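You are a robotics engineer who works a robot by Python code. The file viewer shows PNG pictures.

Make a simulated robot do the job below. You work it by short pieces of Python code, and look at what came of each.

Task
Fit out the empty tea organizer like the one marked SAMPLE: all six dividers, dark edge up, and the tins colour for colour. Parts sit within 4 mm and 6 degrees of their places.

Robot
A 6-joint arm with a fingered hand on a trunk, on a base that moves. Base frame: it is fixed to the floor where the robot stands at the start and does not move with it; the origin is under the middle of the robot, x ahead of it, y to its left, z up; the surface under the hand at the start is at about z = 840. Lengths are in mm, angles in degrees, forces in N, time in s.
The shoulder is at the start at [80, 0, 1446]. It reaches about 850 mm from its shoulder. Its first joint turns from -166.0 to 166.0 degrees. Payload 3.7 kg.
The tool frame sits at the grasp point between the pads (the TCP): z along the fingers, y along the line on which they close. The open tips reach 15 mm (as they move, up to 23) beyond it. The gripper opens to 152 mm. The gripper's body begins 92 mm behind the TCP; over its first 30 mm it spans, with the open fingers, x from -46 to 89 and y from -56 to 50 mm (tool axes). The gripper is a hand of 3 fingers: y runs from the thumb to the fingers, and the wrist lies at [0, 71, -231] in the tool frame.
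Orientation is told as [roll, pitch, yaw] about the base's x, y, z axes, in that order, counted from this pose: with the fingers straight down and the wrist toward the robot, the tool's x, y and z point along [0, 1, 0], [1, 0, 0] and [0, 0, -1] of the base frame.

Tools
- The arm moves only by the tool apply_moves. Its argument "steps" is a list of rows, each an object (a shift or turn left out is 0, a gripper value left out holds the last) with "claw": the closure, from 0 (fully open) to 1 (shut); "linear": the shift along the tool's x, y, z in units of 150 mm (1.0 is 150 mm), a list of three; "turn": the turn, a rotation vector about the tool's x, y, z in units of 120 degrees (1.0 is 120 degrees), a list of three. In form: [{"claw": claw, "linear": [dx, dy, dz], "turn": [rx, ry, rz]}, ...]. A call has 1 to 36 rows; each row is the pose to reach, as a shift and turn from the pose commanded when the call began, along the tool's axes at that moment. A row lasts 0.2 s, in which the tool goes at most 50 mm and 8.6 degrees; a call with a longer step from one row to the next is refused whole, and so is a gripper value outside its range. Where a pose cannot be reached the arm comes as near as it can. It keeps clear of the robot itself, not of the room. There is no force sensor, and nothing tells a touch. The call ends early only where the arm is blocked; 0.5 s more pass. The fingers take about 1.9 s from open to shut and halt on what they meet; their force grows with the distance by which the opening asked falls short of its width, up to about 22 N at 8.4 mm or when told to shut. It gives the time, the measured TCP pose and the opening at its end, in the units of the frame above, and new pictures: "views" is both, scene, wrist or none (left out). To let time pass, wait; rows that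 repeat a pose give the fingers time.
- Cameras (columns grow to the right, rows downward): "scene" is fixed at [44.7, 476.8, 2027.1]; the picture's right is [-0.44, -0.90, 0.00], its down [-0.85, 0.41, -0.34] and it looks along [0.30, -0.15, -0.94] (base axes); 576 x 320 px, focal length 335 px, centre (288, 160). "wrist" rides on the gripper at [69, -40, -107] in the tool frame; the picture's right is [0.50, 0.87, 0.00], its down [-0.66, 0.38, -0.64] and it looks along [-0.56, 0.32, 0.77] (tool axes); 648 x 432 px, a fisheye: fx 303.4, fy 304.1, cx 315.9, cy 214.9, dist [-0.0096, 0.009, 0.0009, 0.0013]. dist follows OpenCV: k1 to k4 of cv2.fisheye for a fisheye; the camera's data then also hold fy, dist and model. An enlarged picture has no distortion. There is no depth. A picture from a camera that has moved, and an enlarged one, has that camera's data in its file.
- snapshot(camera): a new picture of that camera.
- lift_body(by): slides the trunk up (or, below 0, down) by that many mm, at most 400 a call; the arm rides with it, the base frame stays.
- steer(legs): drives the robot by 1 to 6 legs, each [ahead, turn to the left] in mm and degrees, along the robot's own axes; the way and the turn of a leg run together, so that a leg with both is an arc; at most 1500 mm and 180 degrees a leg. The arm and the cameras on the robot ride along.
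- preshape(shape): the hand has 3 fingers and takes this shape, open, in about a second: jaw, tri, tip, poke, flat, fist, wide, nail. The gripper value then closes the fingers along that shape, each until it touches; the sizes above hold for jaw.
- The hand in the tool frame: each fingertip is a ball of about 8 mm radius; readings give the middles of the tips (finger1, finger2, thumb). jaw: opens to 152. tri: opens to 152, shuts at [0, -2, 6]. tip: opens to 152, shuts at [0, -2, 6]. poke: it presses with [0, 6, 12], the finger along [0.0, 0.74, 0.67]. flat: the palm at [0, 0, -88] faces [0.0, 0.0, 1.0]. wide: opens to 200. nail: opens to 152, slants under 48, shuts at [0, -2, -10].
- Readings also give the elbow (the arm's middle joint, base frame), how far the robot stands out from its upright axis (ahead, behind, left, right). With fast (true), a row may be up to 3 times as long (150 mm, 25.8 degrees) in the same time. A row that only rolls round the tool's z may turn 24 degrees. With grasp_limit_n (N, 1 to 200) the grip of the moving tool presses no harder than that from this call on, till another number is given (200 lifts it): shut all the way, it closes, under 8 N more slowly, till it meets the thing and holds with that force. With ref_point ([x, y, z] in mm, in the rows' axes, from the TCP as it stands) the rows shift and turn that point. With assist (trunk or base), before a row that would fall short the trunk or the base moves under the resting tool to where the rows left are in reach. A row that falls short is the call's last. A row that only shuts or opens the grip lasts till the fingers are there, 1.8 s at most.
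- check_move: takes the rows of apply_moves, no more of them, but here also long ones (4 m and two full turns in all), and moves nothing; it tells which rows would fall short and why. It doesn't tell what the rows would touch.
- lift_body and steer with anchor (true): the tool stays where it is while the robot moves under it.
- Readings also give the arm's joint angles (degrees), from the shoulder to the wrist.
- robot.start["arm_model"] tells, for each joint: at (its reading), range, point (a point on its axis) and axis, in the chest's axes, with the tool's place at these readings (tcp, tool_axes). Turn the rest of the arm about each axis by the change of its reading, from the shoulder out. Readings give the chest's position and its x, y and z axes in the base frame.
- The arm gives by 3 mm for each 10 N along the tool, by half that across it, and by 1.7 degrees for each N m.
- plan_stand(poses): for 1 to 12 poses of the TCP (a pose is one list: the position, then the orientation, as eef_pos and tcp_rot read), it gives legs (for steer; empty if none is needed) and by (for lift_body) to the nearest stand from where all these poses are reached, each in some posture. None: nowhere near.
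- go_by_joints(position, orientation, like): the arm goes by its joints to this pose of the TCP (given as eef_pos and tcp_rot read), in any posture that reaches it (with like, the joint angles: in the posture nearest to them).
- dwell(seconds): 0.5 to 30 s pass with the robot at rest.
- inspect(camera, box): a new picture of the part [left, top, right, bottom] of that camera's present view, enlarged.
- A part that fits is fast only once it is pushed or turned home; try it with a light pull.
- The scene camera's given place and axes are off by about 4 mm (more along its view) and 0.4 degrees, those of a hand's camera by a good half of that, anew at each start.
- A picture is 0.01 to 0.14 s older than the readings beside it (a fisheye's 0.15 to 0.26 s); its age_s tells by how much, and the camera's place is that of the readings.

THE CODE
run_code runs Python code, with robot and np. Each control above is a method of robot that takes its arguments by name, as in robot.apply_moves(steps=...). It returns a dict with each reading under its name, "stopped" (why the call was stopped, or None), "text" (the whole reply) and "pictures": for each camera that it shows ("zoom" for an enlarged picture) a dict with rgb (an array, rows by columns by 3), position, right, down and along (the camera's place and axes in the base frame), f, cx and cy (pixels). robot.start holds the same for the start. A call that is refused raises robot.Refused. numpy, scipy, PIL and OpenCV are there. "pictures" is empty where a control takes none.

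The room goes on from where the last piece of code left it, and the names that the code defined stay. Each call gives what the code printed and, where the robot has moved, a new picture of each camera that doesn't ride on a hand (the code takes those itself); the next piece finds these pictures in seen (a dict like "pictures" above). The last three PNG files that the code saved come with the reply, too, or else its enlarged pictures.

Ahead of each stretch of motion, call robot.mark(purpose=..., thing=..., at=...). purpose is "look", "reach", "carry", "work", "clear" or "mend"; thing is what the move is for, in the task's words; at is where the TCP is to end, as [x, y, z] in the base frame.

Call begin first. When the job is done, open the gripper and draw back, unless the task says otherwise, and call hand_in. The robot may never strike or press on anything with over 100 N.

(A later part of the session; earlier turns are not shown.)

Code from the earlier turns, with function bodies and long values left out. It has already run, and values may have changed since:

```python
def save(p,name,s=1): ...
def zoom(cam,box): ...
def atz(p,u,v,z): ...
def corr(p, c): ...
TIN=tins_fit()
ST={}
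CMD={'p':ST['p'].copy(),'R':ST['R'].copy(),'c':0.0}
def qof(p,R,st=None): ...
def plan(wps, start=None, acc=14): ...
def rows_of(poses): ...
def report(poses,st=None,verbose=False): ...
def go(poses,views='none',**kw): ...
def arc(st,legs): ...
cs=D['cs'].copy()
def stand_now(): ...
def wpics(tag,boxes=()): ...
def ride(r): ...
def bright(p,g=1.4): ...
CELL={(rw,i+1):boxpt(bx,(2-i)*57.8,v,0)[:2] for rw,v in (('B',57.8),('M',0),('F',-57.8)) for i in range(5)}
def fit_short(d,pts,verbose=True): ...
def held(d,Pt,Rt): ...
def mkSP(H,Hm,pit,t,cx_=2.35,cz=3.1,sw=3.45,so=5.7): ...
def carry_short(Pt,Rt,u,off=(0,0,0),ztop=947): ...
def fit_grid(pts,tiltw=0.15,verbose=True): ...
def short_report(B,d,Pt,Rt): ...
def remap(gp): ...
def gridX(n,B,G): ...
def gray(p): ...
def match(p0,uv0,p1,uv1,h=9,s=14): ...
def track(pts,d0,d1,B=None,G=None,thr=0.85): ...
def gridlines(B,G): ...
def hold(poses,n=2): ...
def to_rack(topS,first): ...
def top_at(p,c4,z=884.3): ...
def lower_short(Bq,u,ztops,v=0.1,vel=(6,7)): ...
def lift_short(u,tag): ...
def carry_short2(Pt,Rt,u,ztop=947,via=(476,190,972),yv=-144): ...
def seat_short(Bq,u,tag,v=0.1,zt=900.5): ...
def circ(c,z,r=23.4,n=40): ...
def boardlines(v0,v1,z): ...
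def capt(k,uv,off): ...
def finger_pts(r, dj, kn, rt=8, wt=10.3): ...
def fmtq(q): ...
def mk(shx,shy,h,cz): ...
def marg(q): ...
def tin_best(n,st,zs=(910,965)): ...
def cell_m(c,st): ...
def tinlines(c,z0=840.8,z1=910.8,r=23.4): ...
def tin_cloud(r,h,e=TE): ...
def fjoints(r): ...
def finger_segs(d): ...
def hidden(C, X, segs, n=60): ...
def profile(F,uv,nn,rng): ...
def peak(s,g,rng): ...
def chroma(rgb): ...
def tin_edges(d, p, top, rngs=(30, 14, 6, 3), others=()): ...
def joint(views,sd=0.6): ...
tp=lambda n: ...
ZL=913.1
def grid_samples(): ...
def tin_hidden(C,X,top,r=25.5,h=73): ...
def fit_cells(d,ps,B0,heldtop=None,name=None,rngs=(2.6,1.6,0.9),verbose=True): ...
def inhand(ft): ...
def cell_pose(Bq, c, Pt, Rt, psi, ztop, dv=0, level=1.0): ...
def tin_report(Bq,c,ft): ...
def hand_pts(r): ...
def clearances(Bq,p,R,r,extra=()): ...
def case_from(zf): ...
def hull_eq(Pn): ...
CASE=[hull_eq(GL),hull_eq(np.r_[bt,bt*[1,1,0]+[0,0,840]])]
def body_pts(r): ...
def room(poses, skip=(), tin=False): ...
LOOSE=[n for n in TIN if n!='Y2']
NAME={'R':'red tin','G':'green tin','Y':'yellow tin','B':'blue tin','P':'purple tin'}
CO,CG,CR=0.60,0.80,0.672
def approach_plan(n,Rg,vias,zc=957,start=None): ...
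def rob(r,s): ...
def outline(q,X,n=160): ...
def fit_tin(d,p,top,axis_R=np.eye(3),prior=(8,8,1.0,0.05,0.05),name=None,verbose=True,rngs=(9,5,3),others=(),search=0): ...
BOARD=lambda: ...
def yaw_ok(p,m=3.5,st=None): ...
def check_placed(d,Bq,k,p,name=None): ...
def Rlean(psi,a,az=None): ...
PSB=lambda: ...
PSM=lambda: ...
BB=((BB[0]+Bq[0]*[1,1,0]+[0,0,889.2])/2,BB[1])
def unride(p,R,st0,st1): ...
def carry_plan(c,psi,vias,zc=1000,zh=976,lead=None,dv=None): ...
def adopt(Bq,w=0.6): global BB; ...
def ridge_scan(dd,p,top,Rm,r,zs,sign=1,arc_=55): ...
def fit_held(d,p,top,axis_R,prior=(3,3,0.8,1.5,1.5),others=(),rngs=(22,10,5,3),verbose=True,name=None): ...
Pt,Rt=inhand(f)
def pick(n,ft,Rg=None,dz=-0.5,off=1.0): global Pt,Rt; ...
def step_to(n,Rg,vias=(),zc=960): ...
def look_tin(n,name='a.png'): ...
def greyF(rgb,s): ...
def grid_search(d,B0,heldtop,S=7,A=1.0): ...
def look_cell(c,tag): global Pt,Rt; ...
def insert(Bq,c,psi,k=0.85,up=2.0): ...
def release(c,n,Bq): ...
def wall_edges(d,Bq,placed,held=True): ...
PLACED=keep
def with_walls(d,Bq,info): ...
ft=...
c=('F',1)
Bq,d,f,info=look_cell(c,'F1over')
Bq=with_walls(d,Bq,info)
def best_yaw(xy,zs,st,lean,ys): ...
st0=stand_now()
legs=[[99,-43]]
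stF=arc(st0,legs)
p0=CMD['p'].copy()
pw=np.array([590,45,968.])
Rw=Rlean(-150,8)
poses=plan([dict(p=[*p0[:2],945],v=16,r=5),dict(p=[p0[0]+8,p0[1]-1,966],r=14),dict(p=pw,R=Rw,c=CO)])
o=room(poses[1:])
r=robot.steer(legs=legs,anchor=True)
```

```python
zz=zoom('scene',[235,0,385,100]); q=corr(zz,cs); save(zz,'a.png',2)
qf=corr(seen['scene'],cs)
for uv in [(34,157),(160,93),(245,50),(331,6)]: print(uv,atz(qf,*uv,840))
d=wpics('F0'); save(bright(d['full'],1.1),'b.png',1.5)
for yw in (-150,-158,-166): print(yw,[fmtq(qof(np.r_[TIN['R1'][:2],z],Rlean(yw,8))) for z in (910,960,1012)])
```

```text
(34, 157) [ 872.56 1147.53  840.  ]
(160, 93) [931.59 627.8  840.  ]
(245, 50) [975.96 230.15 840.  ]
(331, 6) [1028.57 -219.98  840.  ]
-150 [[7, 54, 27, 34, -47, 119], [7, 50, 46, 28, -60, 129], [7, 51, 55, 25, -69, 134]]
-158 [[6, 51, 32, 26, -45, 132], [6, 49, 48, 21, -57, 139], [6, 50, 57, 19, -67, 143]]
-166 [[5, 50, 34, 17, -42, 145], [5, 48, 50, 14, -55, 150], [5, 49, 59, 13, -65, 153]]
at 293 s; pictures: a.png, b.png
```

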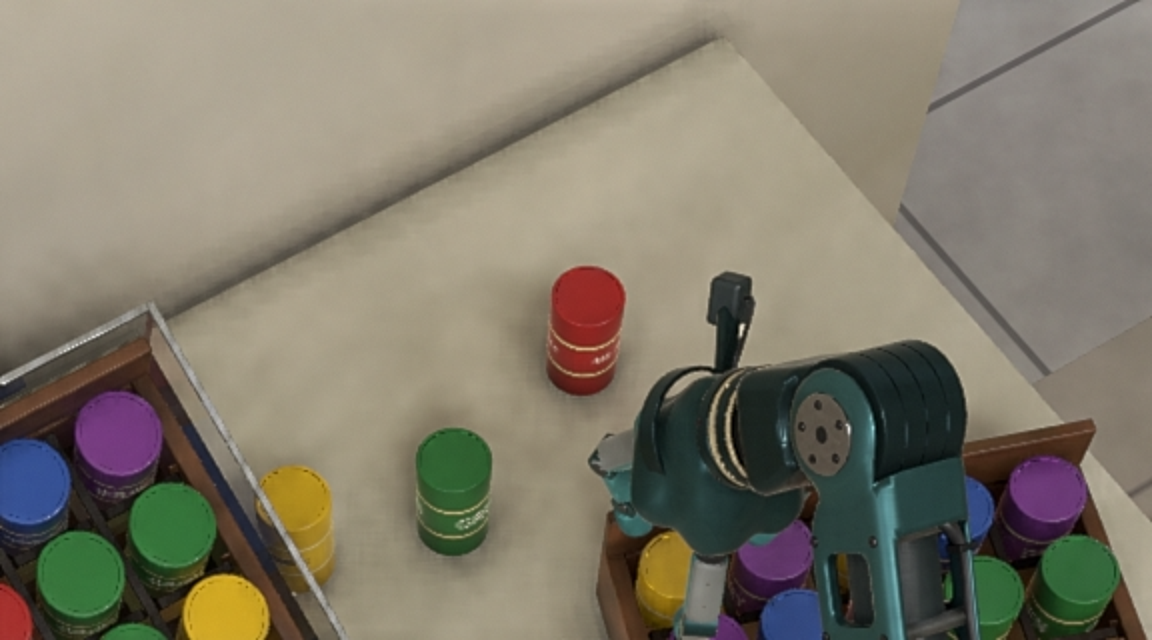

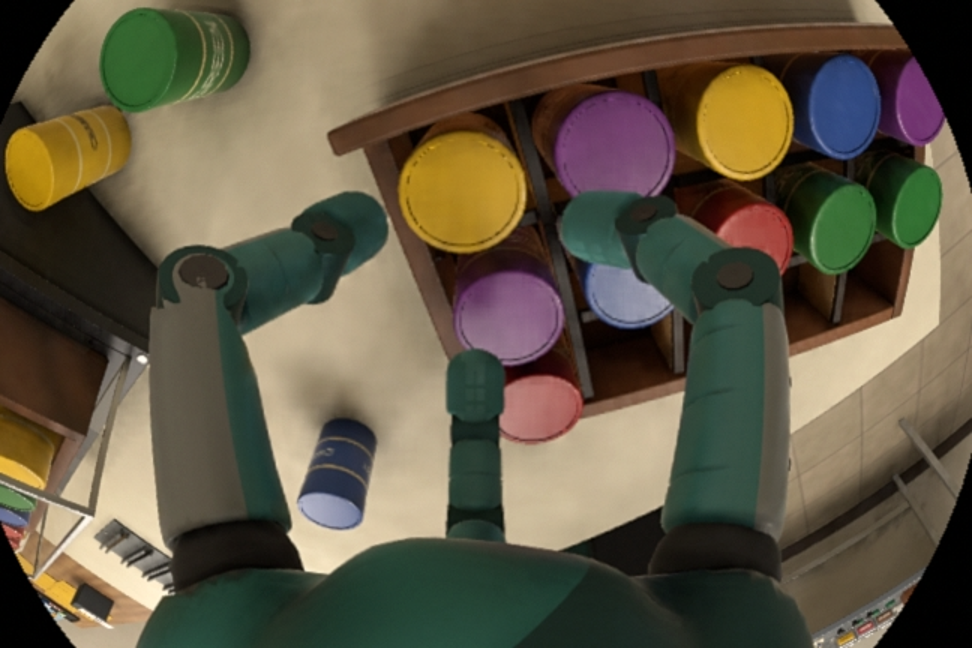

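```python
import inspect as _i
print(CMD); print(ST); print(TIN); print(CELL); print(LOOSE); print(PLACED); print(BB)
r=robot.snapshot(camera='scene')
from PIL import Image
Image.fromarray(r['pictures']['scene']['rgb']).resize((1152,640),Image.LANCZOS).save('/tmp/sc.png')
```

```text
{'p': array([592.55,  41.1 , 967.71]), 'R': array([[ 0.49, -0.86,  0.12],
       [-0.86, -0.5 , -0.07],
       [ 0.12, -0.07, -0.99]]), 'c': 0.6}
{'r': {'stopped': None, 'text': 'clock: 292.6\neef_pos: [593.9, 41.2, 968.7]\ntcp_rot: [6.9, 3.9, -149.8]\ngripper_width: 60.9\nshape: jaw\nfingertips: [[32.9, 19.1, 6.3], [-32.9, 18.3, 6.2], [-0.2, -39.9, 5.8]]\njoint angles: [7.1, 9.5, 0.0, 118.9, 23.5, -89.6, 143.4]\nelbow: [283.0, 70.6, 1056.3]\ntrunk travel left (down, up): [-747.0, 93.0]\nrobot x, y, heading: [115.1, 99.0, -5.1]\nstands out: [567.0, 268.0, 304.0, 304.0]\nchest position: [113.4, 97.2, 1387.0]\nchest axes: [[0.9958, -0.0912, -0.0001], [0.0912, 0.9958, 0.0], [0.0001, 0.0, 1.0]]', 'clock': 292.6, 'eef_pos': [593.9, 41.2, 968.7], 'tcp_rot': [6.9, 3.9, -149.8], 'gripper_width': 60.9, 'shape': 'jaw', 'fingertips': [[32.9, 19.1, 6.3], [-32.9, 18.3, 6.2], [-0.2, -39.9, 5.8]], 'joint angles': [7.1, 9.5, 0.0, 118.9, 23.5, -89.6, 143.4], 'elbow': [283.0, 70.6, 1056.3], 'trunk travel left (down, up)': [-747.0, 93.0], 'robot x, y, heading': [115.1, 99.0, -5.1], 'stands out': [567.0, 268.0, 304.0, 304.0], 'chest position': [113.4, 97.2, 1387.0], 'chest axes': [[0.9958, -0.0912, -0.0001], [0.0912, 0.9958, 0.0], [0.0001, 0.0, 1.0]], 'pictures': {'scene': {'position': array([  44.7,  476.8, 2027.1]), 'right': array([-0.44, -0.9 ,  0.  ]), 'down': array([-0.85,  0.41, -0.34]), 'along': array([ 0.3 , -0.15, -0.94]), 'f': 334.9, 'cx': 288.0, 'cy': 160.0, 'age_s': 0.035, 'rgb': array([[[215, 201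, 184],
        [216, 203, 184],
        [214, 202, 182],
        ...,
        [141, 134, 119],
        [140, 134, 119],
        [141, 136, 120]],

       [[214, 200, 182],
        [213, 201, 182],
        [213, 201, 182],
        ...,
        [143, 135, 121],
        [142, 135, 121],
        [141, 135, 119]],

       [[213, 201, 181],
        [213, 201, 181],
        [213, 201, 181],
        ...,
        [144, 136, 122],
        [144, 136, 122],
        [144, 136, 122]],

       ...,

       [[153, 115,  75],
        [151, 114,  74],
        [150, 113,  74],
        ...,
        [147, 136, 117],
        [149, 138, 118],
        [148, 137, 118]],

       [[148, 111,  71],
        [146, 109,  70],
        [141, 104,  67],
        ...,
        [148, 137, 118],
        [148, 137, 118],
        [149, 137, 118]],

       [[142, 104,  65],
        [134,  97,  59],
        [132,  96,  60],
        ...,
        [149, 139, 120],
        [147, 136, 117],
        [152, 139, 120]]], shape=(320, 576, 3), dtype=uint8)}}}, 'p': array([593.9,  41.2, 968.7]), 'R': array([[ 0.49, -0.86,  0.12],
       [-0.86, -0.5 , -0.07],
       [ 0.12, -0.07, -0.99]]), 'chest': array([ 113.4,   97.2, 1387. ]), 'CA': array([[ 1.  ,  0.09,  0.  ],
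       [-0.09,  1.  ,  0.  ],
       [-0.  ,  0.  ,  1.  ]]), 'base': [115.1, 99.0, -5.1], 'q': array([  7.1,   9.5, 118.9,  23.5, -89.6, 143.4])}
{'R1': array([816.43,  -7.62,  23.1 ]), 'G1': array([743.15, 122.82,  22.89]), 'Y1': array([762.52, 222.2 ,  22.18]), 'Y2': array([493.37, 157.36,  23.76]), 'B1': array([473.  , 228.  ,  23.27]), 'Y3': array([501.12, 372.77,  23.55]), 'R2': array([396.26, 157.32,  23.4 ]), 'G2': array([306.54, -22.42,  23.11]), 'P1': array([307.76,  79.61,  23.09]), 'G3': array([355.91, 282.32,  23.3 ]), 'P2': array([480.67, 552.87,  23.14]), 'B2': array([318.58, 380.83,  23.45]), 'P3': array([335.37, 473.21,  23.17]), 'R3': array([246.46, 525.12,  23.51]), 'B3': array([ 328.45, -193.42,   23.19])}
{('B', 1): array([614.67,  33.94]), ('B', 2): array([601.3, -22.3]), ('B', 3): array([587.92, -78.53]), ('B', 4): array([ 574.55, -134.76]), ('B', 5): array([ 561.17, -190.99]), ('M', 1): array([558.44,  47.31]), ('M', 2): array([545.07,  -8.92]), ('M', 3): array([531.69, -65.15]), ('M', 4): array([ 518.32, -121.38]), ('M', 5): array([ 504.94, -177.61]), ('F', 1): array([502.21,  60.69]), ('F', 2): array([488.84,   4.46]), ('F', 3): array([475.46, -51.77]), ('F', 4): array([ 462.09, -108.01]), ('F', 5): array([ 448.71, -164.24])}
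['R1', 'G1', 'Y1', 'B1']
{('B', 1): 'Y2', ('B', 2): 'P2', ('B', 3): 'Y3', ('B', 4): 'B3', ('B', 5): 'P3', ('M', 1): 'P1', ('M', 2): 'B2', ('M', 3): 'R3', ('M', 4): 'G2', ('M', 5): 'G3', ('F', 1): 'R2'}
(array([531.69, -65.15, 889.2 ]), array([[ 0.97,  0.23,  0.  ],
       [-0.23,  0.97,  0.  ],
       [ 0.  ,  0.  ,  1.  ]]))
at 293 s; pictures: sc.png
```

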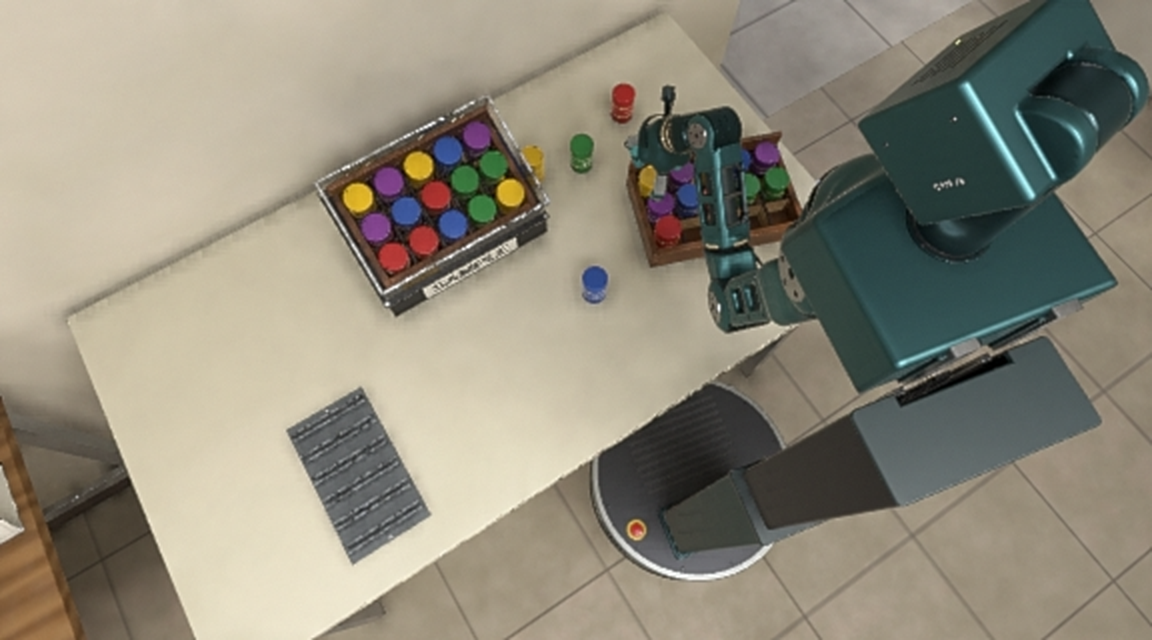

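```python
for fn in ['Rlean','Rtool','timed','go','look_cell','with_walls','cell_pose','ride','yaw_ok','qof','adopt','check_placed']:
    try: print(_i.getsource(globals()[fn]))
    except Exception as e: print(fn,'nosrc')
n='R1'; Rg=Rlean(-158,8); xy=TIN[n][:2]; p0=CMD['p']; u=(xy-p0[:2])/np.linalg.norm(xy-p0[:2])
poses=hold(plan([dict(p=[*(xy-12*u),964],R=Rg,c=CO,r=14),dict(p=[*xy,ZL+30],v=20)]))
report(poses,verbose=True); room(poses); print(robot.check_move(steps=rows_of(poses))['text'])
```

```text
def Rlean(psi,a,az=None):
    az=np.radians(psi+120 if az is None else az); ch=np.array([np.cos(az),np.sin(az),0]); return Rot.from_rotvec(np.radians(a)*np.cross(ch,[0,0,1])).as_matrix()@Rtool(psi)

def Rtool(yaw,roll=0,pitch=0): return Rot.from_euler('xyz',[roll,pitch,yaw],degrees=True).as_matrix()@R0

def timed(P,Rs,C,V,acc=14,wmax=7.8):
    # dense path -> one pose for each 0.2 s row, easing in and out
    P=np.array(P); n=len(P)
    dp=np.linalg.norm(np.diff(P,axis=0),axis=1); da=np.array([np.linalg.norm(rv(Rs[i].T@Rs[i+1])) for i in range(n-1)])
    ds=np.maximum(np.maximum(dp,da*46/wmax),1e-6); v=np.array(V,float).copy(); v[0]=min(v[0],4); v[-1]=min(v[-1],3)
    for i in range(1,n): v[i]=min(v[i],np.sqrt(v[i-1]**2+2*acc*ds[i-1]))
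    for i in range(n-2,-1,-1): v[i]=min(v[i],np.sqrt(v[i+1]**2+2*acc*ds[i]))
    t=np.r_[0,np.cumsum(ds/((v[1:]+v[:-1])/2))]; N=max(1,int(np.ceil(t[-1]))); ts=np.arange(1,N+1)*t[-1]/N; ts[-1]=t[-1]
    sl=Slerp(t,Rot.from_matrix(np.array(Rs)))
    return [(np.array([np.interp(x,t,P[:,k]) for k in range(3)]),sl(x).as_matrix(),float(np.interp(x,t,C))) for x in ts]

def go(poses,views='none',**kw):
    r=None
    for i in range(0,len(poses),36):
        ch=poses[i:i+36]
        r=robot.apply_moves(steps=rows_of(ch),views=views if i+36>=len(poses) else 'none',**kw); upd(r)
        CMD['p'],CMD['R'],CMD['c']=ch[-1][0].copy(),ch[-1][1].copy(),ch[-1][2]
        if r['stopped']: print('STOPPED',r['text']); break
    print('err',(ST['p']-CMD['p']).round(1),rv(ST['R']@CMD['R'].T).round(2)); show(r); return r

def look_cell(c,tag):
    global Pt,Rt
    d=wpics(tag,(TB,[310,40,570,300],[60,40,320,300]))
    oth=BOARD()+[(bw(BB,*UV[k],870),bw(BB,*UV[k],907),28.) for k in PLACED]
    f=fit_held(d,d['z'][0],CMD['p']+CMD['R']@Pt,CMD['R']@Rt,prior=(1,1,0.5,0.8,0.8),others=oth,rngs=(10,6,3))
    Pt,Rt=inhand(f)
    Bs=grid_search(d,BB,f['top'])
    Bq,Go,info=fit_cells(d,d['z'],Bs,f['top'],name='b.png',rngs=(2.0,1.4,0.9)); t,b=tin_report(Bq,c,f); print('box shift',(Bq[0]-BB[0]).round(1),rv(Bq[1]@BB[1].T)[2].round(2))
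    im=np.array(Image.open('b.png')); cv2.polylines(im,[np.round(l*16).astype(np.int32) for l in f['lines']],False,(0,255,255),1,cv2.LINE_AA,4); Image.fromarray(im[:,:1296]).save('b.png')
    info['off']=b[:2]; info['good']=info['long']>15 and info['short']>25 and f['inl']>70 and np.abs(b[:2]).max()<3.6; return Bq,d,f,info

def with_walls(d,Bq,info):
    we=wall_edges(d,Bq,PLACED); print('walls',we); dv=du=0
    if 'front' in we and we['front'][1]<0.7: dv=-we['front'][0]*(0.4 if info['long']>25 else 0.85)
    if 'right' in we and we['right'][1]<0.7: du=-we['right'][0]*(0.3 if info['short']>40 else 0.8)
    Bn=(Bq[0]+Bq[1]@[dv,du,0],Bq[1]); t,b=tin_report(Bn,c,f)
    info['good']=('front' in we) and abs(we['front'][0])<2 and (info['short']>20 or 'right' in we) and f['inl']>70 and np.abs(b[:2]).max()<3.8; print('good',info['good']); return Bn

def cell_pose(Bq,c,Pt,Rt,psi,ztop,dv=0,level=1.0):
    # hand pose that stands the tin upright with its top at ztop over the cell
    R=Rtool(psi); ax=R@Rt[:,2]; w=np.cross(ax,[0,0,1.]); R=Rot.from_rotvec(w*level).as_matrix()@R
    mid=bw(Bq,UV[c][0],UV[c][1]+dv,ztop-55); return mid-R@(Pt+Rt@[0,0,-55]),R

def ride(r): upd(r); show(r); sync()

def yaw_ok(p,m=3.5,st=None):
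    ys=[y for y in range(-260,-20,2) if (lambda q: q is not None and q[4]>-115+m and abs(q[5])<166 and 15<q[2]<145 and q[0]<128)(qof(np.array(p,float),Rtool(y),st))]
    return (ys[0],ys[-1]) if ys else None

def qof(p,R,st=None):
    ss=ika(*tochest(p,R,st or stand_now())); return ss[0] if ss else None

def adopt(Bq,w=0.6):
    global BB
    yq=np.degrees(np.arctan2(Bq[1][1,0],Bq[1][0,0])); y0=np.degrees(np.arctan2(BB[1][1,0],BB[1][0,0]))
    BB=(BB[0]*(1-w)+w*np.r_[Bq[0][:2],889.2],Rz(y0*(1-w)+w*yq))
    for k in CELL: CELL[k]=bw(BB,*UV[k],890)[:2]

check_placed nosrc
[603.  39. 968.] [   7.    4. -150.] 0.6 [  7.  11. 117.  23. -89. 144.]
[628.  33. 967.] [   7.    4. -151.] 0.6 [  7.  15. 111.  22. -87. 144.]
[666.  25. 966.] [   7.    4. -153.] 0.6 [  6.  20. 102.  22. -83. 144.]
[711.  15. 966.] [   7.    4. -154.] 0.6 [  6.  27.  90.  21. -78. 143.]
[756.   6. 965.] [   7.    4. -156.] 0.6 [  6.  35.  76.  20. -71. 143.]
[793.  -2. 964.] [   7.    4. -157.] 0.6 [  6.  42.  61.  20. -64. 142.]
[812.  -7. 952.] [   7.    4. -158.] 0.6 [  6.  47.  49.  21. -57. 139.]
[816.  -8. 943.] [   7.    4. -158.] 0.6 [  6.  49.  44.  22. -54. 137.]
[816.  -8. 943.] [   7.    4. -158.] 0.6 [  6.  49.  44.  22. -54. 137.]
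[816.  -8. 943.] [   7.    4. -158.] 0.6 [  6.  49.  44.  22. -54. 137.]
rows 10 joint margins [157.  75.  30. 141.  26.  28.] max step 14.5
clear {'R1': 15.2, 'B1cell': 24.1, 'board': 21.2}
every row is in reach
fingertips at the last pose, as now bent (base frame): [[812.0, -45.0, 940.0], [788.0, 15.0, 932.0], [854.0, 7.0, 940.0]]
at 293 s; pictures: scene
```

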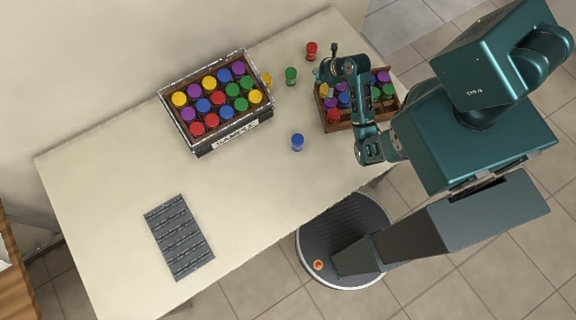

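```python
robot.mark(purpose='reach',thing=NAME['R'],at=[*xy,ZL])
r=go(poses); ft=look_tin(n); print(ft['top'])
```

```text
err [ 1.3 -0.6 -0.6] [-0.17  0.25 -0.15]
t 294.7 pos [817.7, -8.2, 942.5] rot [7.0, 3.7, -157.9] w 61.0 stopped None
 q [5.9, 48.9, 0.0, 43.8, 21.9, -53.5, 137.6] base [115.1, 99.0, -5.1] chest [113.2, 97.0, 1387.0]
 tips [[32.9, 19.1, 6.3], [-32.9, 18.3, 6.2], [-0.2, -39.9, 5.8]]
held fit d [-0.11  0.06 -0.14] tilt [ 0.   -0.01] inliers [29, 26, 60, 103]
offset from estimate [ 2.4 -2.8]
[818.82 -10.44 912.83]
at 295 s; pictures: scene, a.png
```

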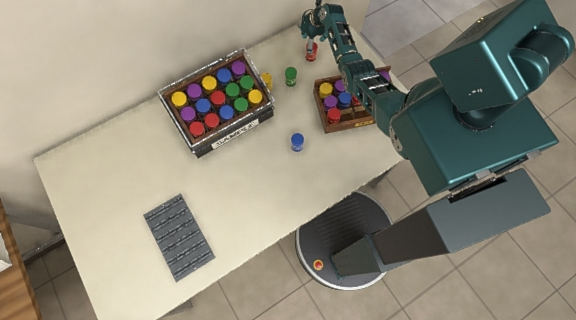

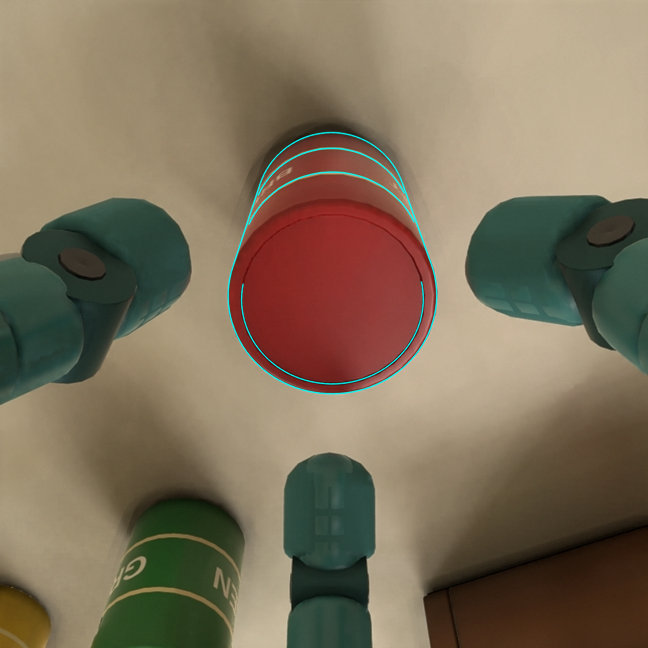

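```python
f=pick(n,ft,dz=-2,off=2)
c=('F',2)
print(Pt,Rt)
for psi in (PSM()-6,PSM()-3,PSM()):
    pT,RT=cell_pose(BB,c,Pt,Rt,psi,976,dv=-0.6)
    for z in (1008,pT[2],925):
        print(round(psi),round(z),qof(np.r_[pT[:2],z],RT))
```

```text
err [-1.   0.9 -1.2] [-0.17  0.25 -0.15]
t 297.0 pos [815.6, -7.8, 909.6] rot [7.0, 3.7, -157.9] w 46.4 stopped None
 q [5.9, 50.5, 0.0, 33.2, 25.1, -45.2, 132.8] base [115.1, 99.0, -5.1] chest [113.4, 97.2, 1387.0]
 tips [[24.2, 13.2, 6.1], [-25.4, 15.0, 5.0], [-0.4, -30.2, 5.6]]
held fit d [0.19 0.69 0.08] tilt [-0.51 -0.81] inliers [33, 28, 55, 79]
in hand [ 2.1 -2.  -2. ]
[ 2.14 -2.   -2.04] [[ 0.37 -0.92  0.11]
 [-0.92 -0.38 -0.06]
 [ 0.1  -0.08 -0.99]]
-154 1008 [  20.41    1.04  141.39   30.34 -105.8   144.7 ]
-154 973 [ 20.41  -3.61 136.69  29.37 -97.68 139.94]
-154 925 [ 20.41  -8.12 129.26  29.12 -87.25 134.11]
-151 1008 [  21.36    1.46  140.88   32.85 -106.98  142.51]
-151 973 [ 21.36  -3.16 136.2   31.7  -99.12 137.42]
-151 925 [ 21.36  -7.65 128.81  31.26 -88.97 131.2 ]
-148 1008 [  22.25    1.91  140.32   35.28 -108.22  140.38]
-148 973 [  22.25   -2.67  135.67   33.93 -100.62  134.97]
-148 925 [ 22.25  -7.14 128.32  33.28 -90.76 128.4 ]
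at 297 s; pictures: scene, a.png
```

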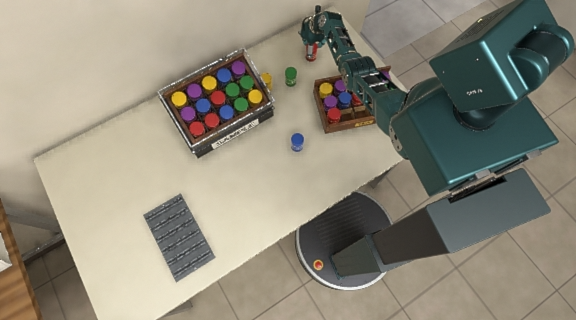

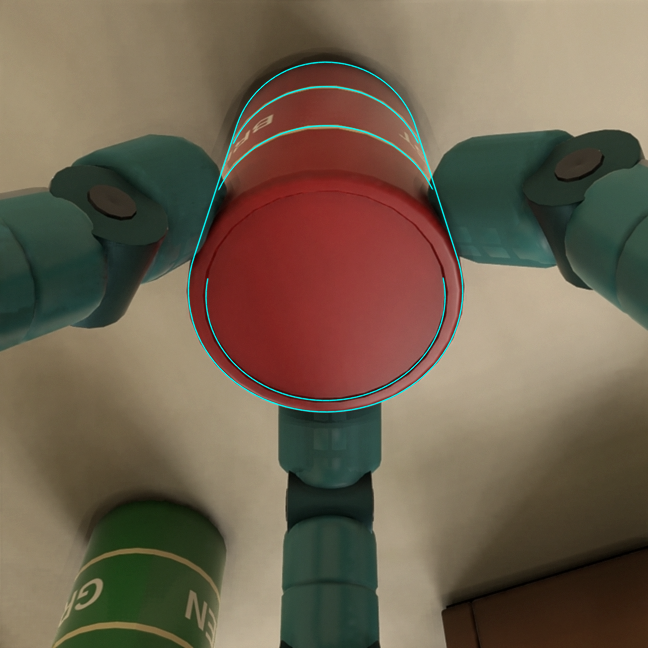

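```python
p0=CMD['p'].copy()
psi=PSM()-2
poses=carry_plan(c,psi,[dict(p=[660,-4,1015],R=Rlean(-155,8),r=30)],zc=1009,lead=[dict(p=[p0[0]-45,p0[1],1012],v=40,r=40)],dv=-0.6)
report(poses,verbose=True)
```

```text
rows 16 joint margins [142.  63.   8. 131.   8.  26.] max step 14.1
clear {'B1cell': 18.8, 'B2cell': 18.3, 'M1cell': 17.5, 'M2cell': 9.1, 'F1cell': 11.0, 'box': 8.0, 'board': 14.9}
[817.  -9. 920.] [   7.    4. -158.] 0.8 [  6.  50.  36.  24. -47. 134.]
[810.  -9. 936.] [   7.    4. -158.] 0.8 [  6.  47.  46.  22. -54. 137.]
[796.  -9. 964.] [   7.    4. -158.] 0.8 [  6.  43.  59.  20. -63. 141.]
[775.  -9. 997.] [   7.    4. -158.] 0.8 [  7.  40.  73.  19. -73. 144.]
[ 737.   -7. 1013.] [   7.    4. -157.] 0.8 [  8.  35.  87.  20. -82. 146.]
[ 694.   -5. 1014.] [   7.    4. -156.] 0.8 [  9.  29.  99.  21. -88. 146.]
[ 657.   -4. 1015.] [   7.    4. -155.] 0.8 [ 11.  24. 108.  23. -92. 146.]
[ 619.   -2. 1014.] [   7.    4. -154.] 0.8 [ 12.  19. 116.  25. -97. 146.]
[ 576.    0. 1012.] [   7.    4. -152.] 0.8 [  14.   13.  125.   27. -101.  145.]
[ 534.    3. 1011.] [   6.    4. -151.] 0.8 [  17.    8.  133.   30. -104.  144.]
[ 501.    5. 1009.] [   6.    3. -150.] 0.8 [  20.    4.  138.   32. -107.  143.]
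[489.   5. 995.] [   6.    3. -150.] 0.8 [  21.    0.  139.   33. -104.  140.]
[487.   5. 981.] [   6.    3. -150.] 0.8 [  22.   -2.  137.   33. -101.  138.]
[486.   5. 973.] [   6.    3. -150.] 0.8 [  22.   -3.  136.   32. -100.  137.]
[486.   5. 973.] [   6.    3. -150.] 0.8 [  22.   -3.  136.   32. -100.  137.]
[486.   5. 973.] [   6.    3. -150.] 0.8 [  22.   -3.  136.   32. -100.  137.]
rows 16 joint margins [142.  63.   8. 131.   8.  26.] max step 14.1
at 297 s; pictures: scene
```

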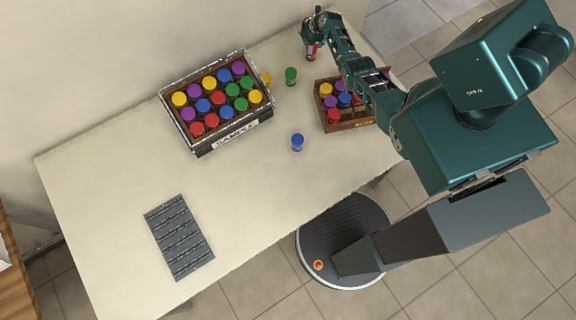

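```python
robot.mark(purpose='carry',thing=NAME[n[0]],at=[*CELL[c],923]); r=go(poses)
Bq,d,f,info=look_cell(c,'F2'); Bq=with_walls(d,Bq,info); print({k:v for k,v in info.items() if not hasattr(v,'shape') or np.size(v)<5})
```

```text
err [ 0.2 -0.1  3. ] [-0.03  0.13 -0.  ]
t 300.7 pos [485.9, 5.2, 975.8] rot [6.1, 3.3, -150.2] w 46.4 stopped None
 q [21.7, -2.8, 0.0, 136.3, 32.5, -100.2, 136.9] base [115.1, 99.0, -5.1] chest [113.4, 97.1, 1387.0]
 tips [[24.2, 14.6, 5.0], [-25.4, 15.0, 5.0], [-0.4, -30.2, 5.6]]
held fit d [0.23 0.03 0.05] tilt [-0.11 -0.17] inliers [30, 30, 56, 65]
search score 0.3 shift [ 0. -1.  0.] yaw 0.0
grid d [-0.41  0.69 -0.34] rot [-0.03  0.    0.03] offs [-0.1  0.1 -0.4  0.5 -0.  -0.1] inliers [15, 33, 10, 34, 22, 20] of 179
tin rel. cell: top [  0.5  -0.  976.4] bottom [  0.4   0.2 903.4]
box shift [-0.4 -0.3 -0.3] 0.03
walls {'front': (-0.45, 0.12, 27), 'right': (-0.25, 0.03, 15), 'left': (-0.49, 0.16, 7)}
tin rel. cell: top [  0.4  -0.2 976.4] bottom [  0.3   0.  903.4]
good True
{'long': 48, 'short': 86, 'off': array([0.41, 0.21]), 'good': np.True_}
at 301 s; pictures: scene, b.png
```

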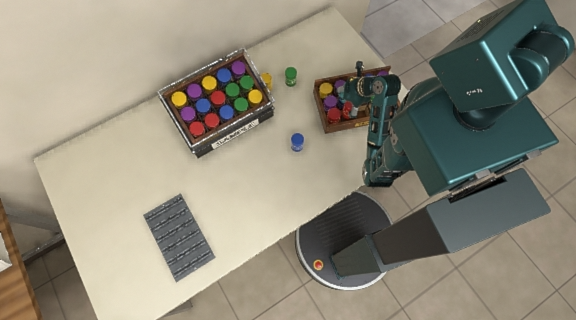

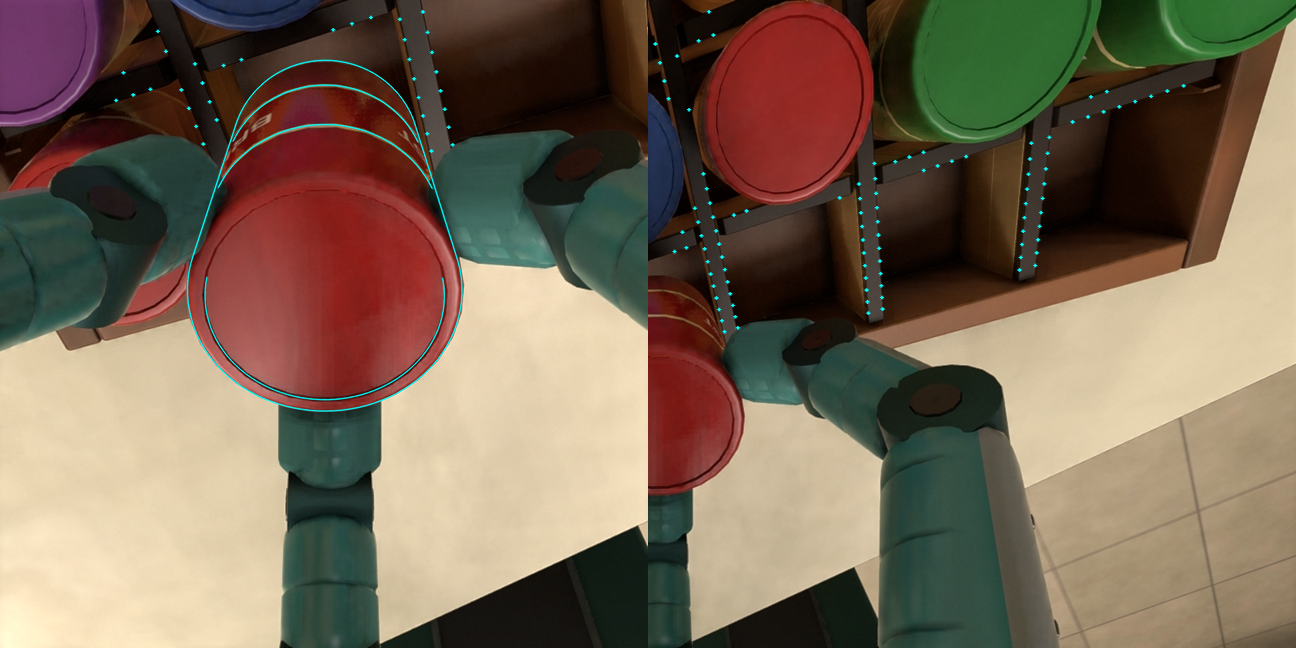

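```python
ok=insert(Bq,c,psi) and release(c,n,Bq); adopt(Bq,0.6); print(ok)
```

```text
fingers {'board': 101.0, 'M1': 6.7, 'M2': 8.8, 'F1': 7.3, 'rim': 9.6}
err [-0.9 -1.5 -0.9] [-0.14 -0.04 -0.  ]
t 302.4 pos [484.9, 3.4, 920.7] rot [6.1, 3.3, -150.2] w 46.4 stopped None
 q [22.2, -7.8, 0.0, 128.3, 32.2, -89.3, 129.5] base [115.1, 99.0, -5.1] chest [113.4, 97.1, 1387.0]
 tips [[24.2, 14.6, 5.0], [-24.5, 14.0, 5.2], [-0.4, -30.2, 5.6]]
held fit d [0.03 0.   0.01] tilt [ 0.06 -0.02] inliers [0, 24, 56, 35]
in place
err [0.9 0.3 1. ] [-0.14 -0.04 -0.  ]
t 303.9 pos [486.7, 5.2, 924.6] rot [6.1, 3.3, -150.2] w 53.7 stopped None
 q [21.9, -7.5, 0.0, 128.4, 32.0, -89.5, 130.0] base [115.1, 99.0, -5.1] chest [113.3, 97.1, 1387.0]
 tips [[27.9, 16.2, 6.6], [-29.0, 16.7, 5.1], [-0.1, -33.9, 5.2]]
('F', 2) top rel. cell [ -0.3   1.5 924.7] inliers 74 of 89
settled
True
at 304 s; pictures: scene, c.png
```

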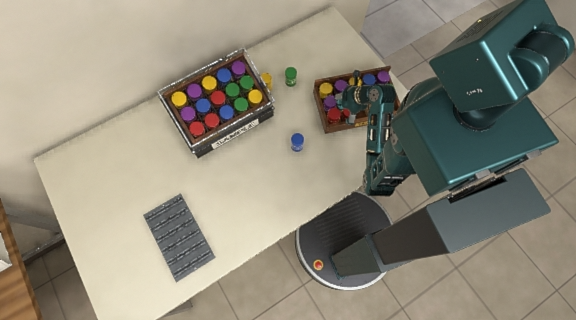

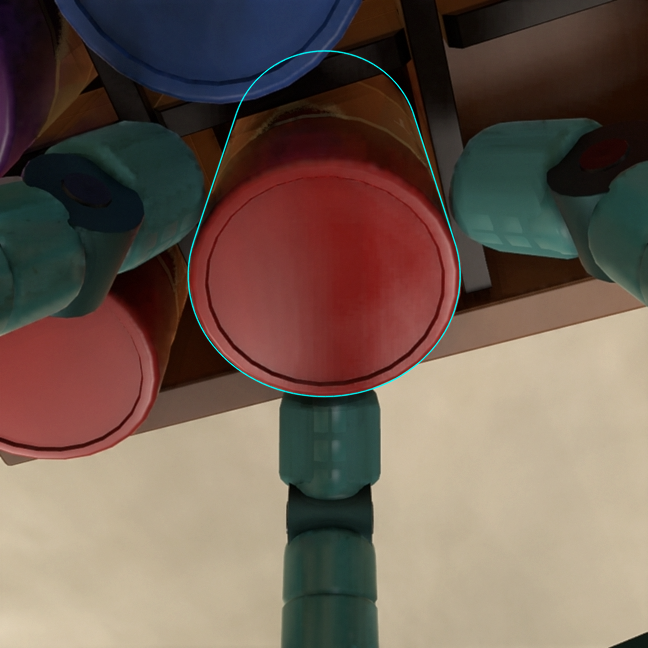

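```python
print(TIN['B1'])
for a in (0,4,8):
  for psi_ in (-115,-125,-135,-145,-150):
    print(a,psi_,[None if qof(np.r_[TIN['B1'][:2],z],Rlean(psi_,a)) is None else qof(np.r_[TIN['B1'][:2],z],Rlean(psi_,a)).round(0)[[2,4,5]] for z in (911,960,990)])
for cc in (('F',3),('F',4),('F',5)):
  for a in (0,4,8):
    print(cc,a,[qof(np.r_[CELL[cc],z],Rlean(PSM()-2,a)).round(0)[[2,4,5]] for z in (922,975,1008)])
```

```text
[473.   228.    23.27]
0 -115 [array([123., -90., 139.]), array([ 130., -100.,  145.]), array([ 134., -107.,  149.])]
0 -125 [array([124., -86., 149.]), array([131., -96., 153.]), array([ 135., -103.,  156.])]
0 -135 [array([125., -82., 159.]), array([133., -94., 162.]), array([ 137., -101.,  164.])]
0 -145 [array([126., -80., 170.]), array([133., -92., 172.]), array([137., -99., 172.])]
0 -150 [array([126., -79., 176.]), array([133., -91., 176.]), array([137., -99., 177.])]
4 -115 [array([125., -86., 137.]), array([132., -96., 143.]), array([ 136., -103.,  146.])]
4 -125 [array([126., -81., 148.]), array([134., -93., 152.]), array([ 138., -100.,  154.])]
4 -135 [array([127., -78., 159.]), array([134., -90., 161.]), array([139., -97., 163.])]
4 -145 [array([127., -77., 171.]), array([135., -88., 171.]), array([139., -96., 172.])]
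4 -150 [array([127., -76., 177.]), array([134., -88., 177.]), array([139., -96., 176.])]
8 -115 [array([126., -81., 135.]), array([134., -92., 141.]), array([139., -99., 144.])]
8 -125 [array([127., -77., 147.]), array([135., -88., 150.]), array([140., -96., 153.])]
8 -135 [array([128., -74., 159.]), array([136., -86., 161.]), array([140., -94., 162.])]
8 -145 [array([128., -73., 172.]), array([136., -85., 172.]), array([140., -93., 172.])]
8 -150 [array([127., -74., 179.]), array([135., -85., 177.]), array([140., -93., 176.])]
('F', 3) 0 [array([ 120., -101.,  126.]), array([ 128., -111.,  134.]), array([ 132., -117.,  139.])]
('F', 3) 4 [array([123., -98., 123.]), array([ 130., -108.,  131.]), array([ 134., -114.,  137.])]
('F', 3) 8 [array([125., -94., 120.]), array([ 133., -104.,  128.]), array([ 137., -111.,  134.])]
('F', 4) 0 [array([ 115., -106.,  119.]), array([ 122., -114.,  127.]), array([ 126., -119.,  133.])]
('F', 4) 4 [array([ 117., -103.,  116.]), array([ 125., -112.,  124.]), array([ 128., -117.,  130.])]
('F', 4) 8 [array([ 119., -100.,  113.]), array([ 127., -109.,  121.]), array([ 131., -114.,  127.])]
('F', 5) 0 [array([ 107., -109.,  112.]), array([ 114., -117.,  120.]), array([ 118., -121.,  126.])]
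('F', 5) 4 [array([ 110., -106.,  109.]), array([ 117., -114.,  118.]), array([ 120., -119.,  124.])]
('F', 5) 8 [array([ 112., -104.,  107.]), array([ 119., -112.,  115.]), array([ 123., -116.,  121.])]
at 304 s; pictures: none, as the robot has not moved
```

```python
st0=stand_now(); print(st0)
print(CASE)
```

```text
(np.float64(113.3), np.float64(97.1), np.float64(-5.215177346782606), np.float64(1387.0))
[array([[    0.35,     0.04,    -0.93,   615.22],
       [    0.35,     0.04,    -0.94,   617.63],
       [   -0.35,    -0.04,     0.94,  -720.58],
       [   -0.35,    -0.04,     0.93,  -716.88],
       [   -0.13,     0.99,    -0.  ,  -499.28],
       [   -0.13,     0.99,    -0.  ,  -499.28],
       [    0.93,     0.1 ,     0.35, -1154.95],
       [    0.93,     0.1 ,     0.35, -1154.95],
       [   -0.93,    -0.11,    -0.35,   942.13],
       [   -0.93,    -0.11,    -0.35,   942.13],
       [    0.13,    -0.99,     0.  ,   174.14],
       [    0.13,    -0.99,     0.  ,   174.14]]), array([[  -0.35,   -0.04,    0.94, -618.56],
       [  -0.35,   -0.04,    0.93, -615.04],
       [  -0.13,    0.99,    0.  , -508.16],
       [  -0.13,    0.99,    0.  , -508.16],
       [   0.99,    0.11,   -0.  , -867.46],
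       [   0.99,    0.11,   -0.  , -867.46],
       [  -0.99,   -0.12,    0.  ,  657.43],
       [  -0.99,   -0.12,    0.  ,  657.43],
       [   0.  ,    0.  ,   -1.  ,  840.  ],
       [   0.  ,    0.  ,   -1.  ,  840.  ],
       [   0.13,   -0.99,    0.  ,  171.04],
       [   0.13,   -0.99,    0.  ,  171.04]])]
at 304 s; pictures: none, as the robot has not moved
```

```python
import io,contextlib
def quiet(f,*a,**k):
    with contextlib.redirect_stdout(io.StringIO()): return f(*a,**k)
def fq(p,R,st):
    q=qof(np.array(p,float),R,st); return None if q is None else tuple(int(round(x)) for x in q[[2,4,5]])
for dz in (0,30,45):
    st=(*st0[:3],st0[3]+dz); print('--',dz)
    for nn,Rs in (('G1',[Rlean(-145,8)]),('Y1',[Rlean(-143,10,97),Rlean(-143,8),Rlean(-143,10,40)])):
        for R in Rs: print(nn,[fq([*TIN[nn][:2],z],R,st) for z in (910,945,1000)])
    for cc in (('F',3),('F',4),('F',5)):
        print(cc,[[fq([*CELL[cc],z],R,st) for z in (922,975,1008)] for R in (Rlean(PSM()-2,8),Rlean(PSM()-2,10,97+PSM()-2+143))])
# clearance at Y1
for psi_ in (-160,-150,-143,-135,-125):
    out=[]
    for a,az in ((0,97),(6,97),(10,97),(14,97),(8,None),(10,40),(12,60)):
        R=Rlean(psi_,a,az); xy=TIN['Y1'][:2]; pg=np.r_[xy,ZL-2-6]-R@np.array([0,0,6])
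        o=quiet(room,[(pg+[0,0,h],R,CO) for h in (0,15,30,50)],skip=('Y1','G1'))
        out.append(round(o['case'],1))
    print(psi_,out)
```

```text
-- 0
G1 [(73, -63, 141), (79, -70, 143), (86, -79, 147)]
Y1 [(48, -58, 142), (57, -65, 147), (66, -74, 153)]
Y1 [(61, -56, 149), (68, -63, 151), (76, -72, 153)]
Y1 [(62, -55, 143), (69, -61, 147), (77, -70, 152)]
('F', 3) [[(125, -94, 120), (133, -104, 128), (137, -111, 134)], [(114, -105, 128), (121, -112, 137), (125, -117, 143)]]
('F', 4) [[(119, -100, 113), (127, -109, 121), (131, -114, 127)], [(107, -109, 121), (114, -116, 130), (118, -120, 137)]]
('F', 5) [[(112, -104, 107), (119, -112, 115), (123, -116, 121)], [(98, -112, 115), (105, -119, 124), (109, -122, 130)]]
-- 30
G1 [(67, -57, 138), (74, -64, 141), (82, -74, 145)]
Y1 [(38, -51, 136), (50, -59, 143), (61, -69, 150)]
Y1 [(54, -49, 146), (62, -57, 149), (72, -67, 152)]
Y1 [(55, -49, 139), (63, -56, 144), (73, -65, 150)]
('F', 3) [[(120, -89, 116), (128, -99, 124), (133, -105, 129)], [(109, -100, 123), (117, -108, 131), (122, -113, 137)]]
('F', 4) [[(114, -95, 108), (123, -104, 116), (127, -109, 122)], [(102, -105, 116), (110, -112, 125), (115, -117, 131)]]
('F', 5) [[(107, -99, 102), (115, -107, 110), (120, -112, 116)], [(93, -108, 110), (101, -115, 119), (106, -119, 124)]]
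-- 45
G1 [(63, -54, 136), (71, -61, 140), (80, -72, 144)]
Y1 [(30, -46, 131), (45, -56, 141), (59, -66, 148)]
Y1 [(50, -45, 145), (59, -53, 148), (70, -64, 151)]
Y1 [(50, -45, 136), (60, -53, 142), (71, -63, 148)]
('F', 3) [[(117, -86, 114), (126, -96, 121), (131, -102, 126)], [(106, -98, 120), (115, -106, 129), (120, -111, 135)]]
('F', 4) [[(112, -93, 106), (121, -101, 114), (125, -107, 119)], [(99, -103, 114), (108, -110, 122), (113, -115, 128)]]
('F', 5) [[(104, -97, 100), (113, -105, 108), (118, -110, 113)], [(90, -106, 107), (99, -113, 116), (104, -117, 122)]]
-160 [-4.5, -0.8, 1.4, 3.0, -13.4, -2.0, 0.9]
-150 [-0.4, 5.9, 8.1, 9.7, -10.8, 4.9, 7.4]
-143 [-0.9, 9.7, 13.3, 14.8, -9.5, 8.9, 12.6]
-135 [-2.5, 2.9, 6.9, 9.2, -6.9, 2.7, 6.9]
-125 [-10.3, -4.8, -0.7, 2.8, -10.5, -3.6, -0.5]
at 304 s; pictures: none, as the robot has not moved
```

```python
robot.mark(purpose='clear',thing=NAME['R'],at=(CMD['p']+[0,0,45]).tolist())
r=robot.lift_body(by=45); ride(r); print(CMD)
n='B1'; Rg=Rlean(-128,8); xy=TIN[n][:2]; p0=CMD['p']; u=(xy-p0[:2])/np.linalg.norm(xy-p0[:2])
poses=hold(plan([dict(p=[*(xy-14*u),964],R=Rg,c=CO,r=14),dict(p=[*xy,ZL+30],v=20)]))
report(poses); o=room(poses); txt=robot.check_move(steps=rows_of(poses))['text']; print(txt)
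assert txt.startswith('every row') and min(o.values())>5
robot.mark(purpose='reach',thing=NAME['B'],at=[*xy,ZL])
r=go(poses); ft=look_tin(n); print(ft['top'])
```

```text
t 305.0 pos [485.3, 4.3, 968.5] rot [6.1, 3.3, -150.2] w 54.3 stopped None
 q [21.9, -7.5, 0.0, 128.4, 32.0, -89.6, 129.9] base [115.1, 99.0, -5.1] chest [113.8, 97.9, 1431.9]
 tips [[30.3, 18.5, 6.5], [-31.1, 18.3, 6.8], [0.6, -36.3, 5.5]]
sync: shift [ 0.3 -0.3 44.9] [ 0.02  0.01 -0.  ] meas-cmd [-0.8 -0.3  0. ] [-0.16 -0.05  0.  ] fit 1.2
{'p': array([486.11,   4.64, 968.48]), 'R': array([[ 0.49, -0.87,  0.1 ],
       [-0.87, -0.5 , -0.06],
       [ 0.1 , -0.06, -0.99]]), 'c': 0.635}
rows 10 joint margins [136.  53.  15. 132.  26.  23.] max step 10.7
clear {'B1': 15.2}
every row is in reach
fingertips at the last pose, as now bent (base frame): [[487.0, 195.0, 939.0], [438.0, 233.0, 932.0], [496.0, 256.0, 940.0]]
err [-0.3 -0.6  0.1] [-0.03 -0.05 -0.15]
t 307.2 pos [472.7, 227.4, 943.2] rot [7.0, 4.0, -127.9] w 58.4 stopped None
 q [-28.1, -11.1, 0.0, 125.5, 15.7, -72.6, 149.4] base [115.1, 99.0, -5.1] chest [113.8, 97.9, 1431.9]
 tips [[32.6, 18.5, 7.4], [-33.3, 19.2, 6.2], [0.1, -38.0, 6.1]]
held fit d [ 0.02 -0.03 -0.11] tilt [-0.    0.01] inliers [33, 28, 60, 85]
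offset from estimate [ 2.6 -0.2]
[475.62 227.85 912.59]
at 307 s; pictures: scene, a.png
```

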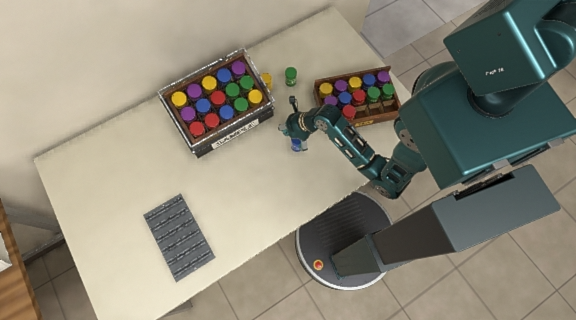

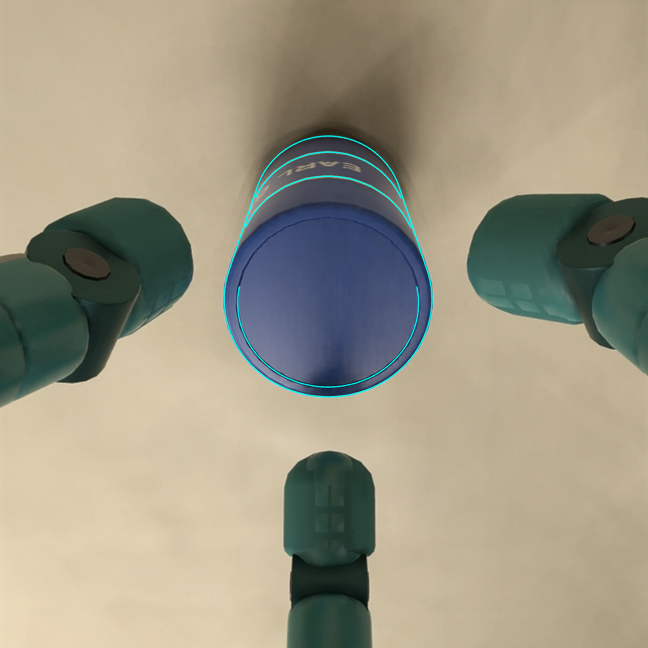

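```python
f=pick(n,ft,dz=-2,off=2)
c=('F',3); psi=PSM()-1; p0=CMD['p'].copy()
poses=carry_plan(c,psi,[dict(p=[470,70,1011],R=Rlean(-140,8),r=30)],zc=1009,lead=[dict(p=[p0[0],p0[1]-60,1008],v=40,r=45)],dv=-0.6)
report(poses,verbose=True)
```

```text
err [ 1.3 -0.7  0.5] [-0.03 -0.05 -0.15]
t 309.3 pos [474.1, 227.5, 911.3] rot [7.0, 4.0, -127.9] w 44.5 stopped None
 q [-28.0, -12.5, 0.0, 119.6, 16.6, -65.7, 147.1] base [115.1, 99.0, -5.1] chest [113.9, 98.0, 1431.9]
 tips [[24.7, 14.2, 5.4], [-26.0, 14.4, 6.2], [-0.2, -28.9, 5.2]]
held fit d [-0.31 -0.13  0.16] tilt [-0.53 -1.03] inliers [33, 28, 55, 68]
in hand [ 2.6 -1.3 -2.1]
rows 14 joint margins [129.  54.   7. 124.  12.  24.] max step 10.3
clear {'M3cell': 11.8, 'F1cell': 16.8, 'F2cell': 8.8, 'box': 8.0}
[473. 228. 920.] [   7.    4. -128.] 0.8 [-28. -12. 121.  16. -68. 148.]
[473. 218. 937.] [   7.    4. -128.] 0.8 [-26. -12. 125.  18. -72. 147.]
[473. 199. 964.] [   7.    4. -128.] 0.8 [-21. -11. 131.  20. -79. 145.]
[473. 170. 995.] [   7.    4. -129.] 0.8 [-13. -10. 137.  24. -88. 142.]
[ 472.  128. 1009.] [   7.    4. -133.] 0.8 [ -3. -10. 140.  28. -94. 139.]
[ 471.   86. 1010.] [   7.    4. -138.] 0.8 [  7. -10. 140.  31. -96. 136.]
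[ 471.   47. 1011.] [   7.    4. -142.] 0.8 [ 16.  -8. 139.  34. -99. 133.]
[ 471.    4. 1010.] [   6.    4. -145.] 0.8 [  26.   -5.  136.   37. -101.  130.]
[ 472.  -32. 1009.] [   6.    4. -148.] 0.8 [  32.   -2.  133.   39. -103.  128.]
[473. -47. 996.] [   6.    4. -149.] 0.8 [  35.   -2.  129.   40. -101.  125.]
[473. -49. 982.] [   6.    4. -149.] 0.8 [ 35.  -3. 127.  40. -99. 122.]
[473. -50. 973.] [   6.    4. -149.] 0.8 [ 35.  -4. 125.  39. -97. 121.]
[473. -50. 973.] [   6.    4. -149.] 0.8 [ 35.  -4. 125.  39. -97. 121.]
[473. -50. 973.] [   6.    4. -149.] 0.8 [ 35.  -4. 125.  39. -97. 121.]
rows 14 joint margins [129.  54.   7. 124.  12.  24.] max step 10.3
at 309 s; pictures: scene, a.png
```

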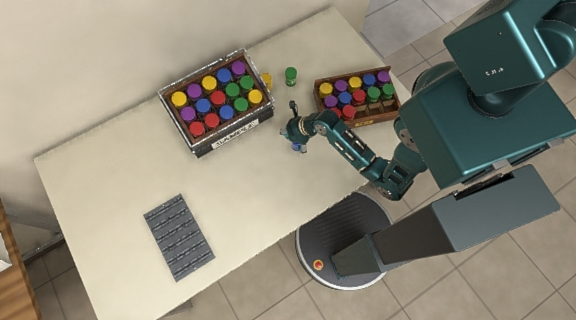

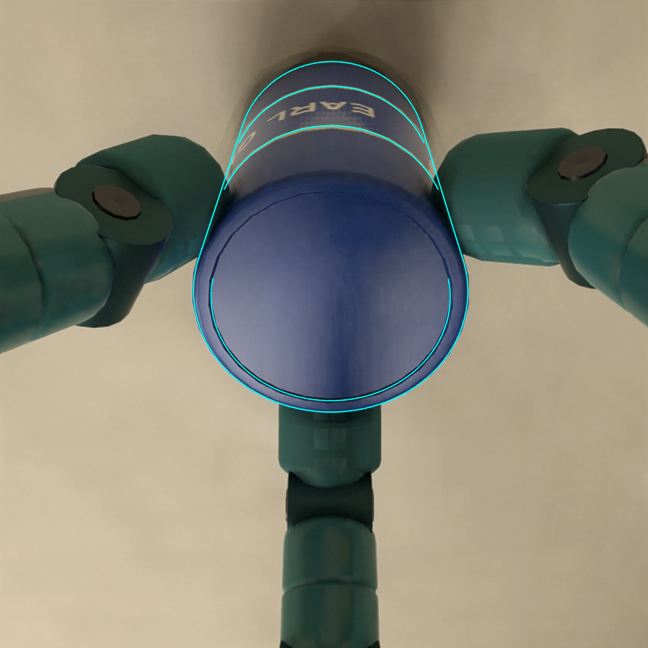

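```python
robot.mark(purpose='carry',thing=NAME[n[0]],at=[*CELL[c],923]); r=go(poses)
Bq,d,f,info=look_cell(c,'F3'); Bq=with_walls(d,Bq,info); print({k:v for k,v in info.items() if not hasattr(v,'shape') or np.size(v)<5})
```

```text
err [-2.4 -0.7  0.2] [ 0.1  -0.21  0.07]
t 312.2 pos [470.2, -51.1, 972.9] rot [5.8, 4.0, -149.1] w 44.4 stopped None
 q [35.9, -3.8, 0.0, 125.8, 39.9, -97.8, 120.5] base [115.1, 99.0, -5.1] chest [113.9, 97.6, 1431.9]
 tips [[24.7, 14.2, 5.4], [-24.3, 15.1, 5.2], [-0.2, -28.9, 5.2]]
held fit d [ 0.07 -0.09  0.01] tilt [-0.16 -0.31] inliers [31, 28, 56, 61]
search score 0.28 shift [2. 0. 0.] yaw 0.0
grid d [-0.36  0.26 -0.01] rot [-0.01  0.02 -0.07] offs [-0.   0.  -0.1  0.3 -0.  -0.1] inliers [19, 23, 3, 13, 38, 22] of 165
tin rel. cell: top [ -0.8  -2.1 976. ] bottom [ -0.9  -1.6 903. ]
box shift [ 1.6  0.3 -0. ] -0.07
walls {'front': (0.14, 0.03, 13), 'right': (0.48, 0.03, 16)}
tin rel. cell: top [ -0.7  -2.  976. ] bottom [ -0.7  -1.6 903. ]
good True
{'long': 42, 'short': 76, 'off': array([-0.88, -1.62]), 'good': np.True_}
at 312 s; pictures: scene, b.png
```

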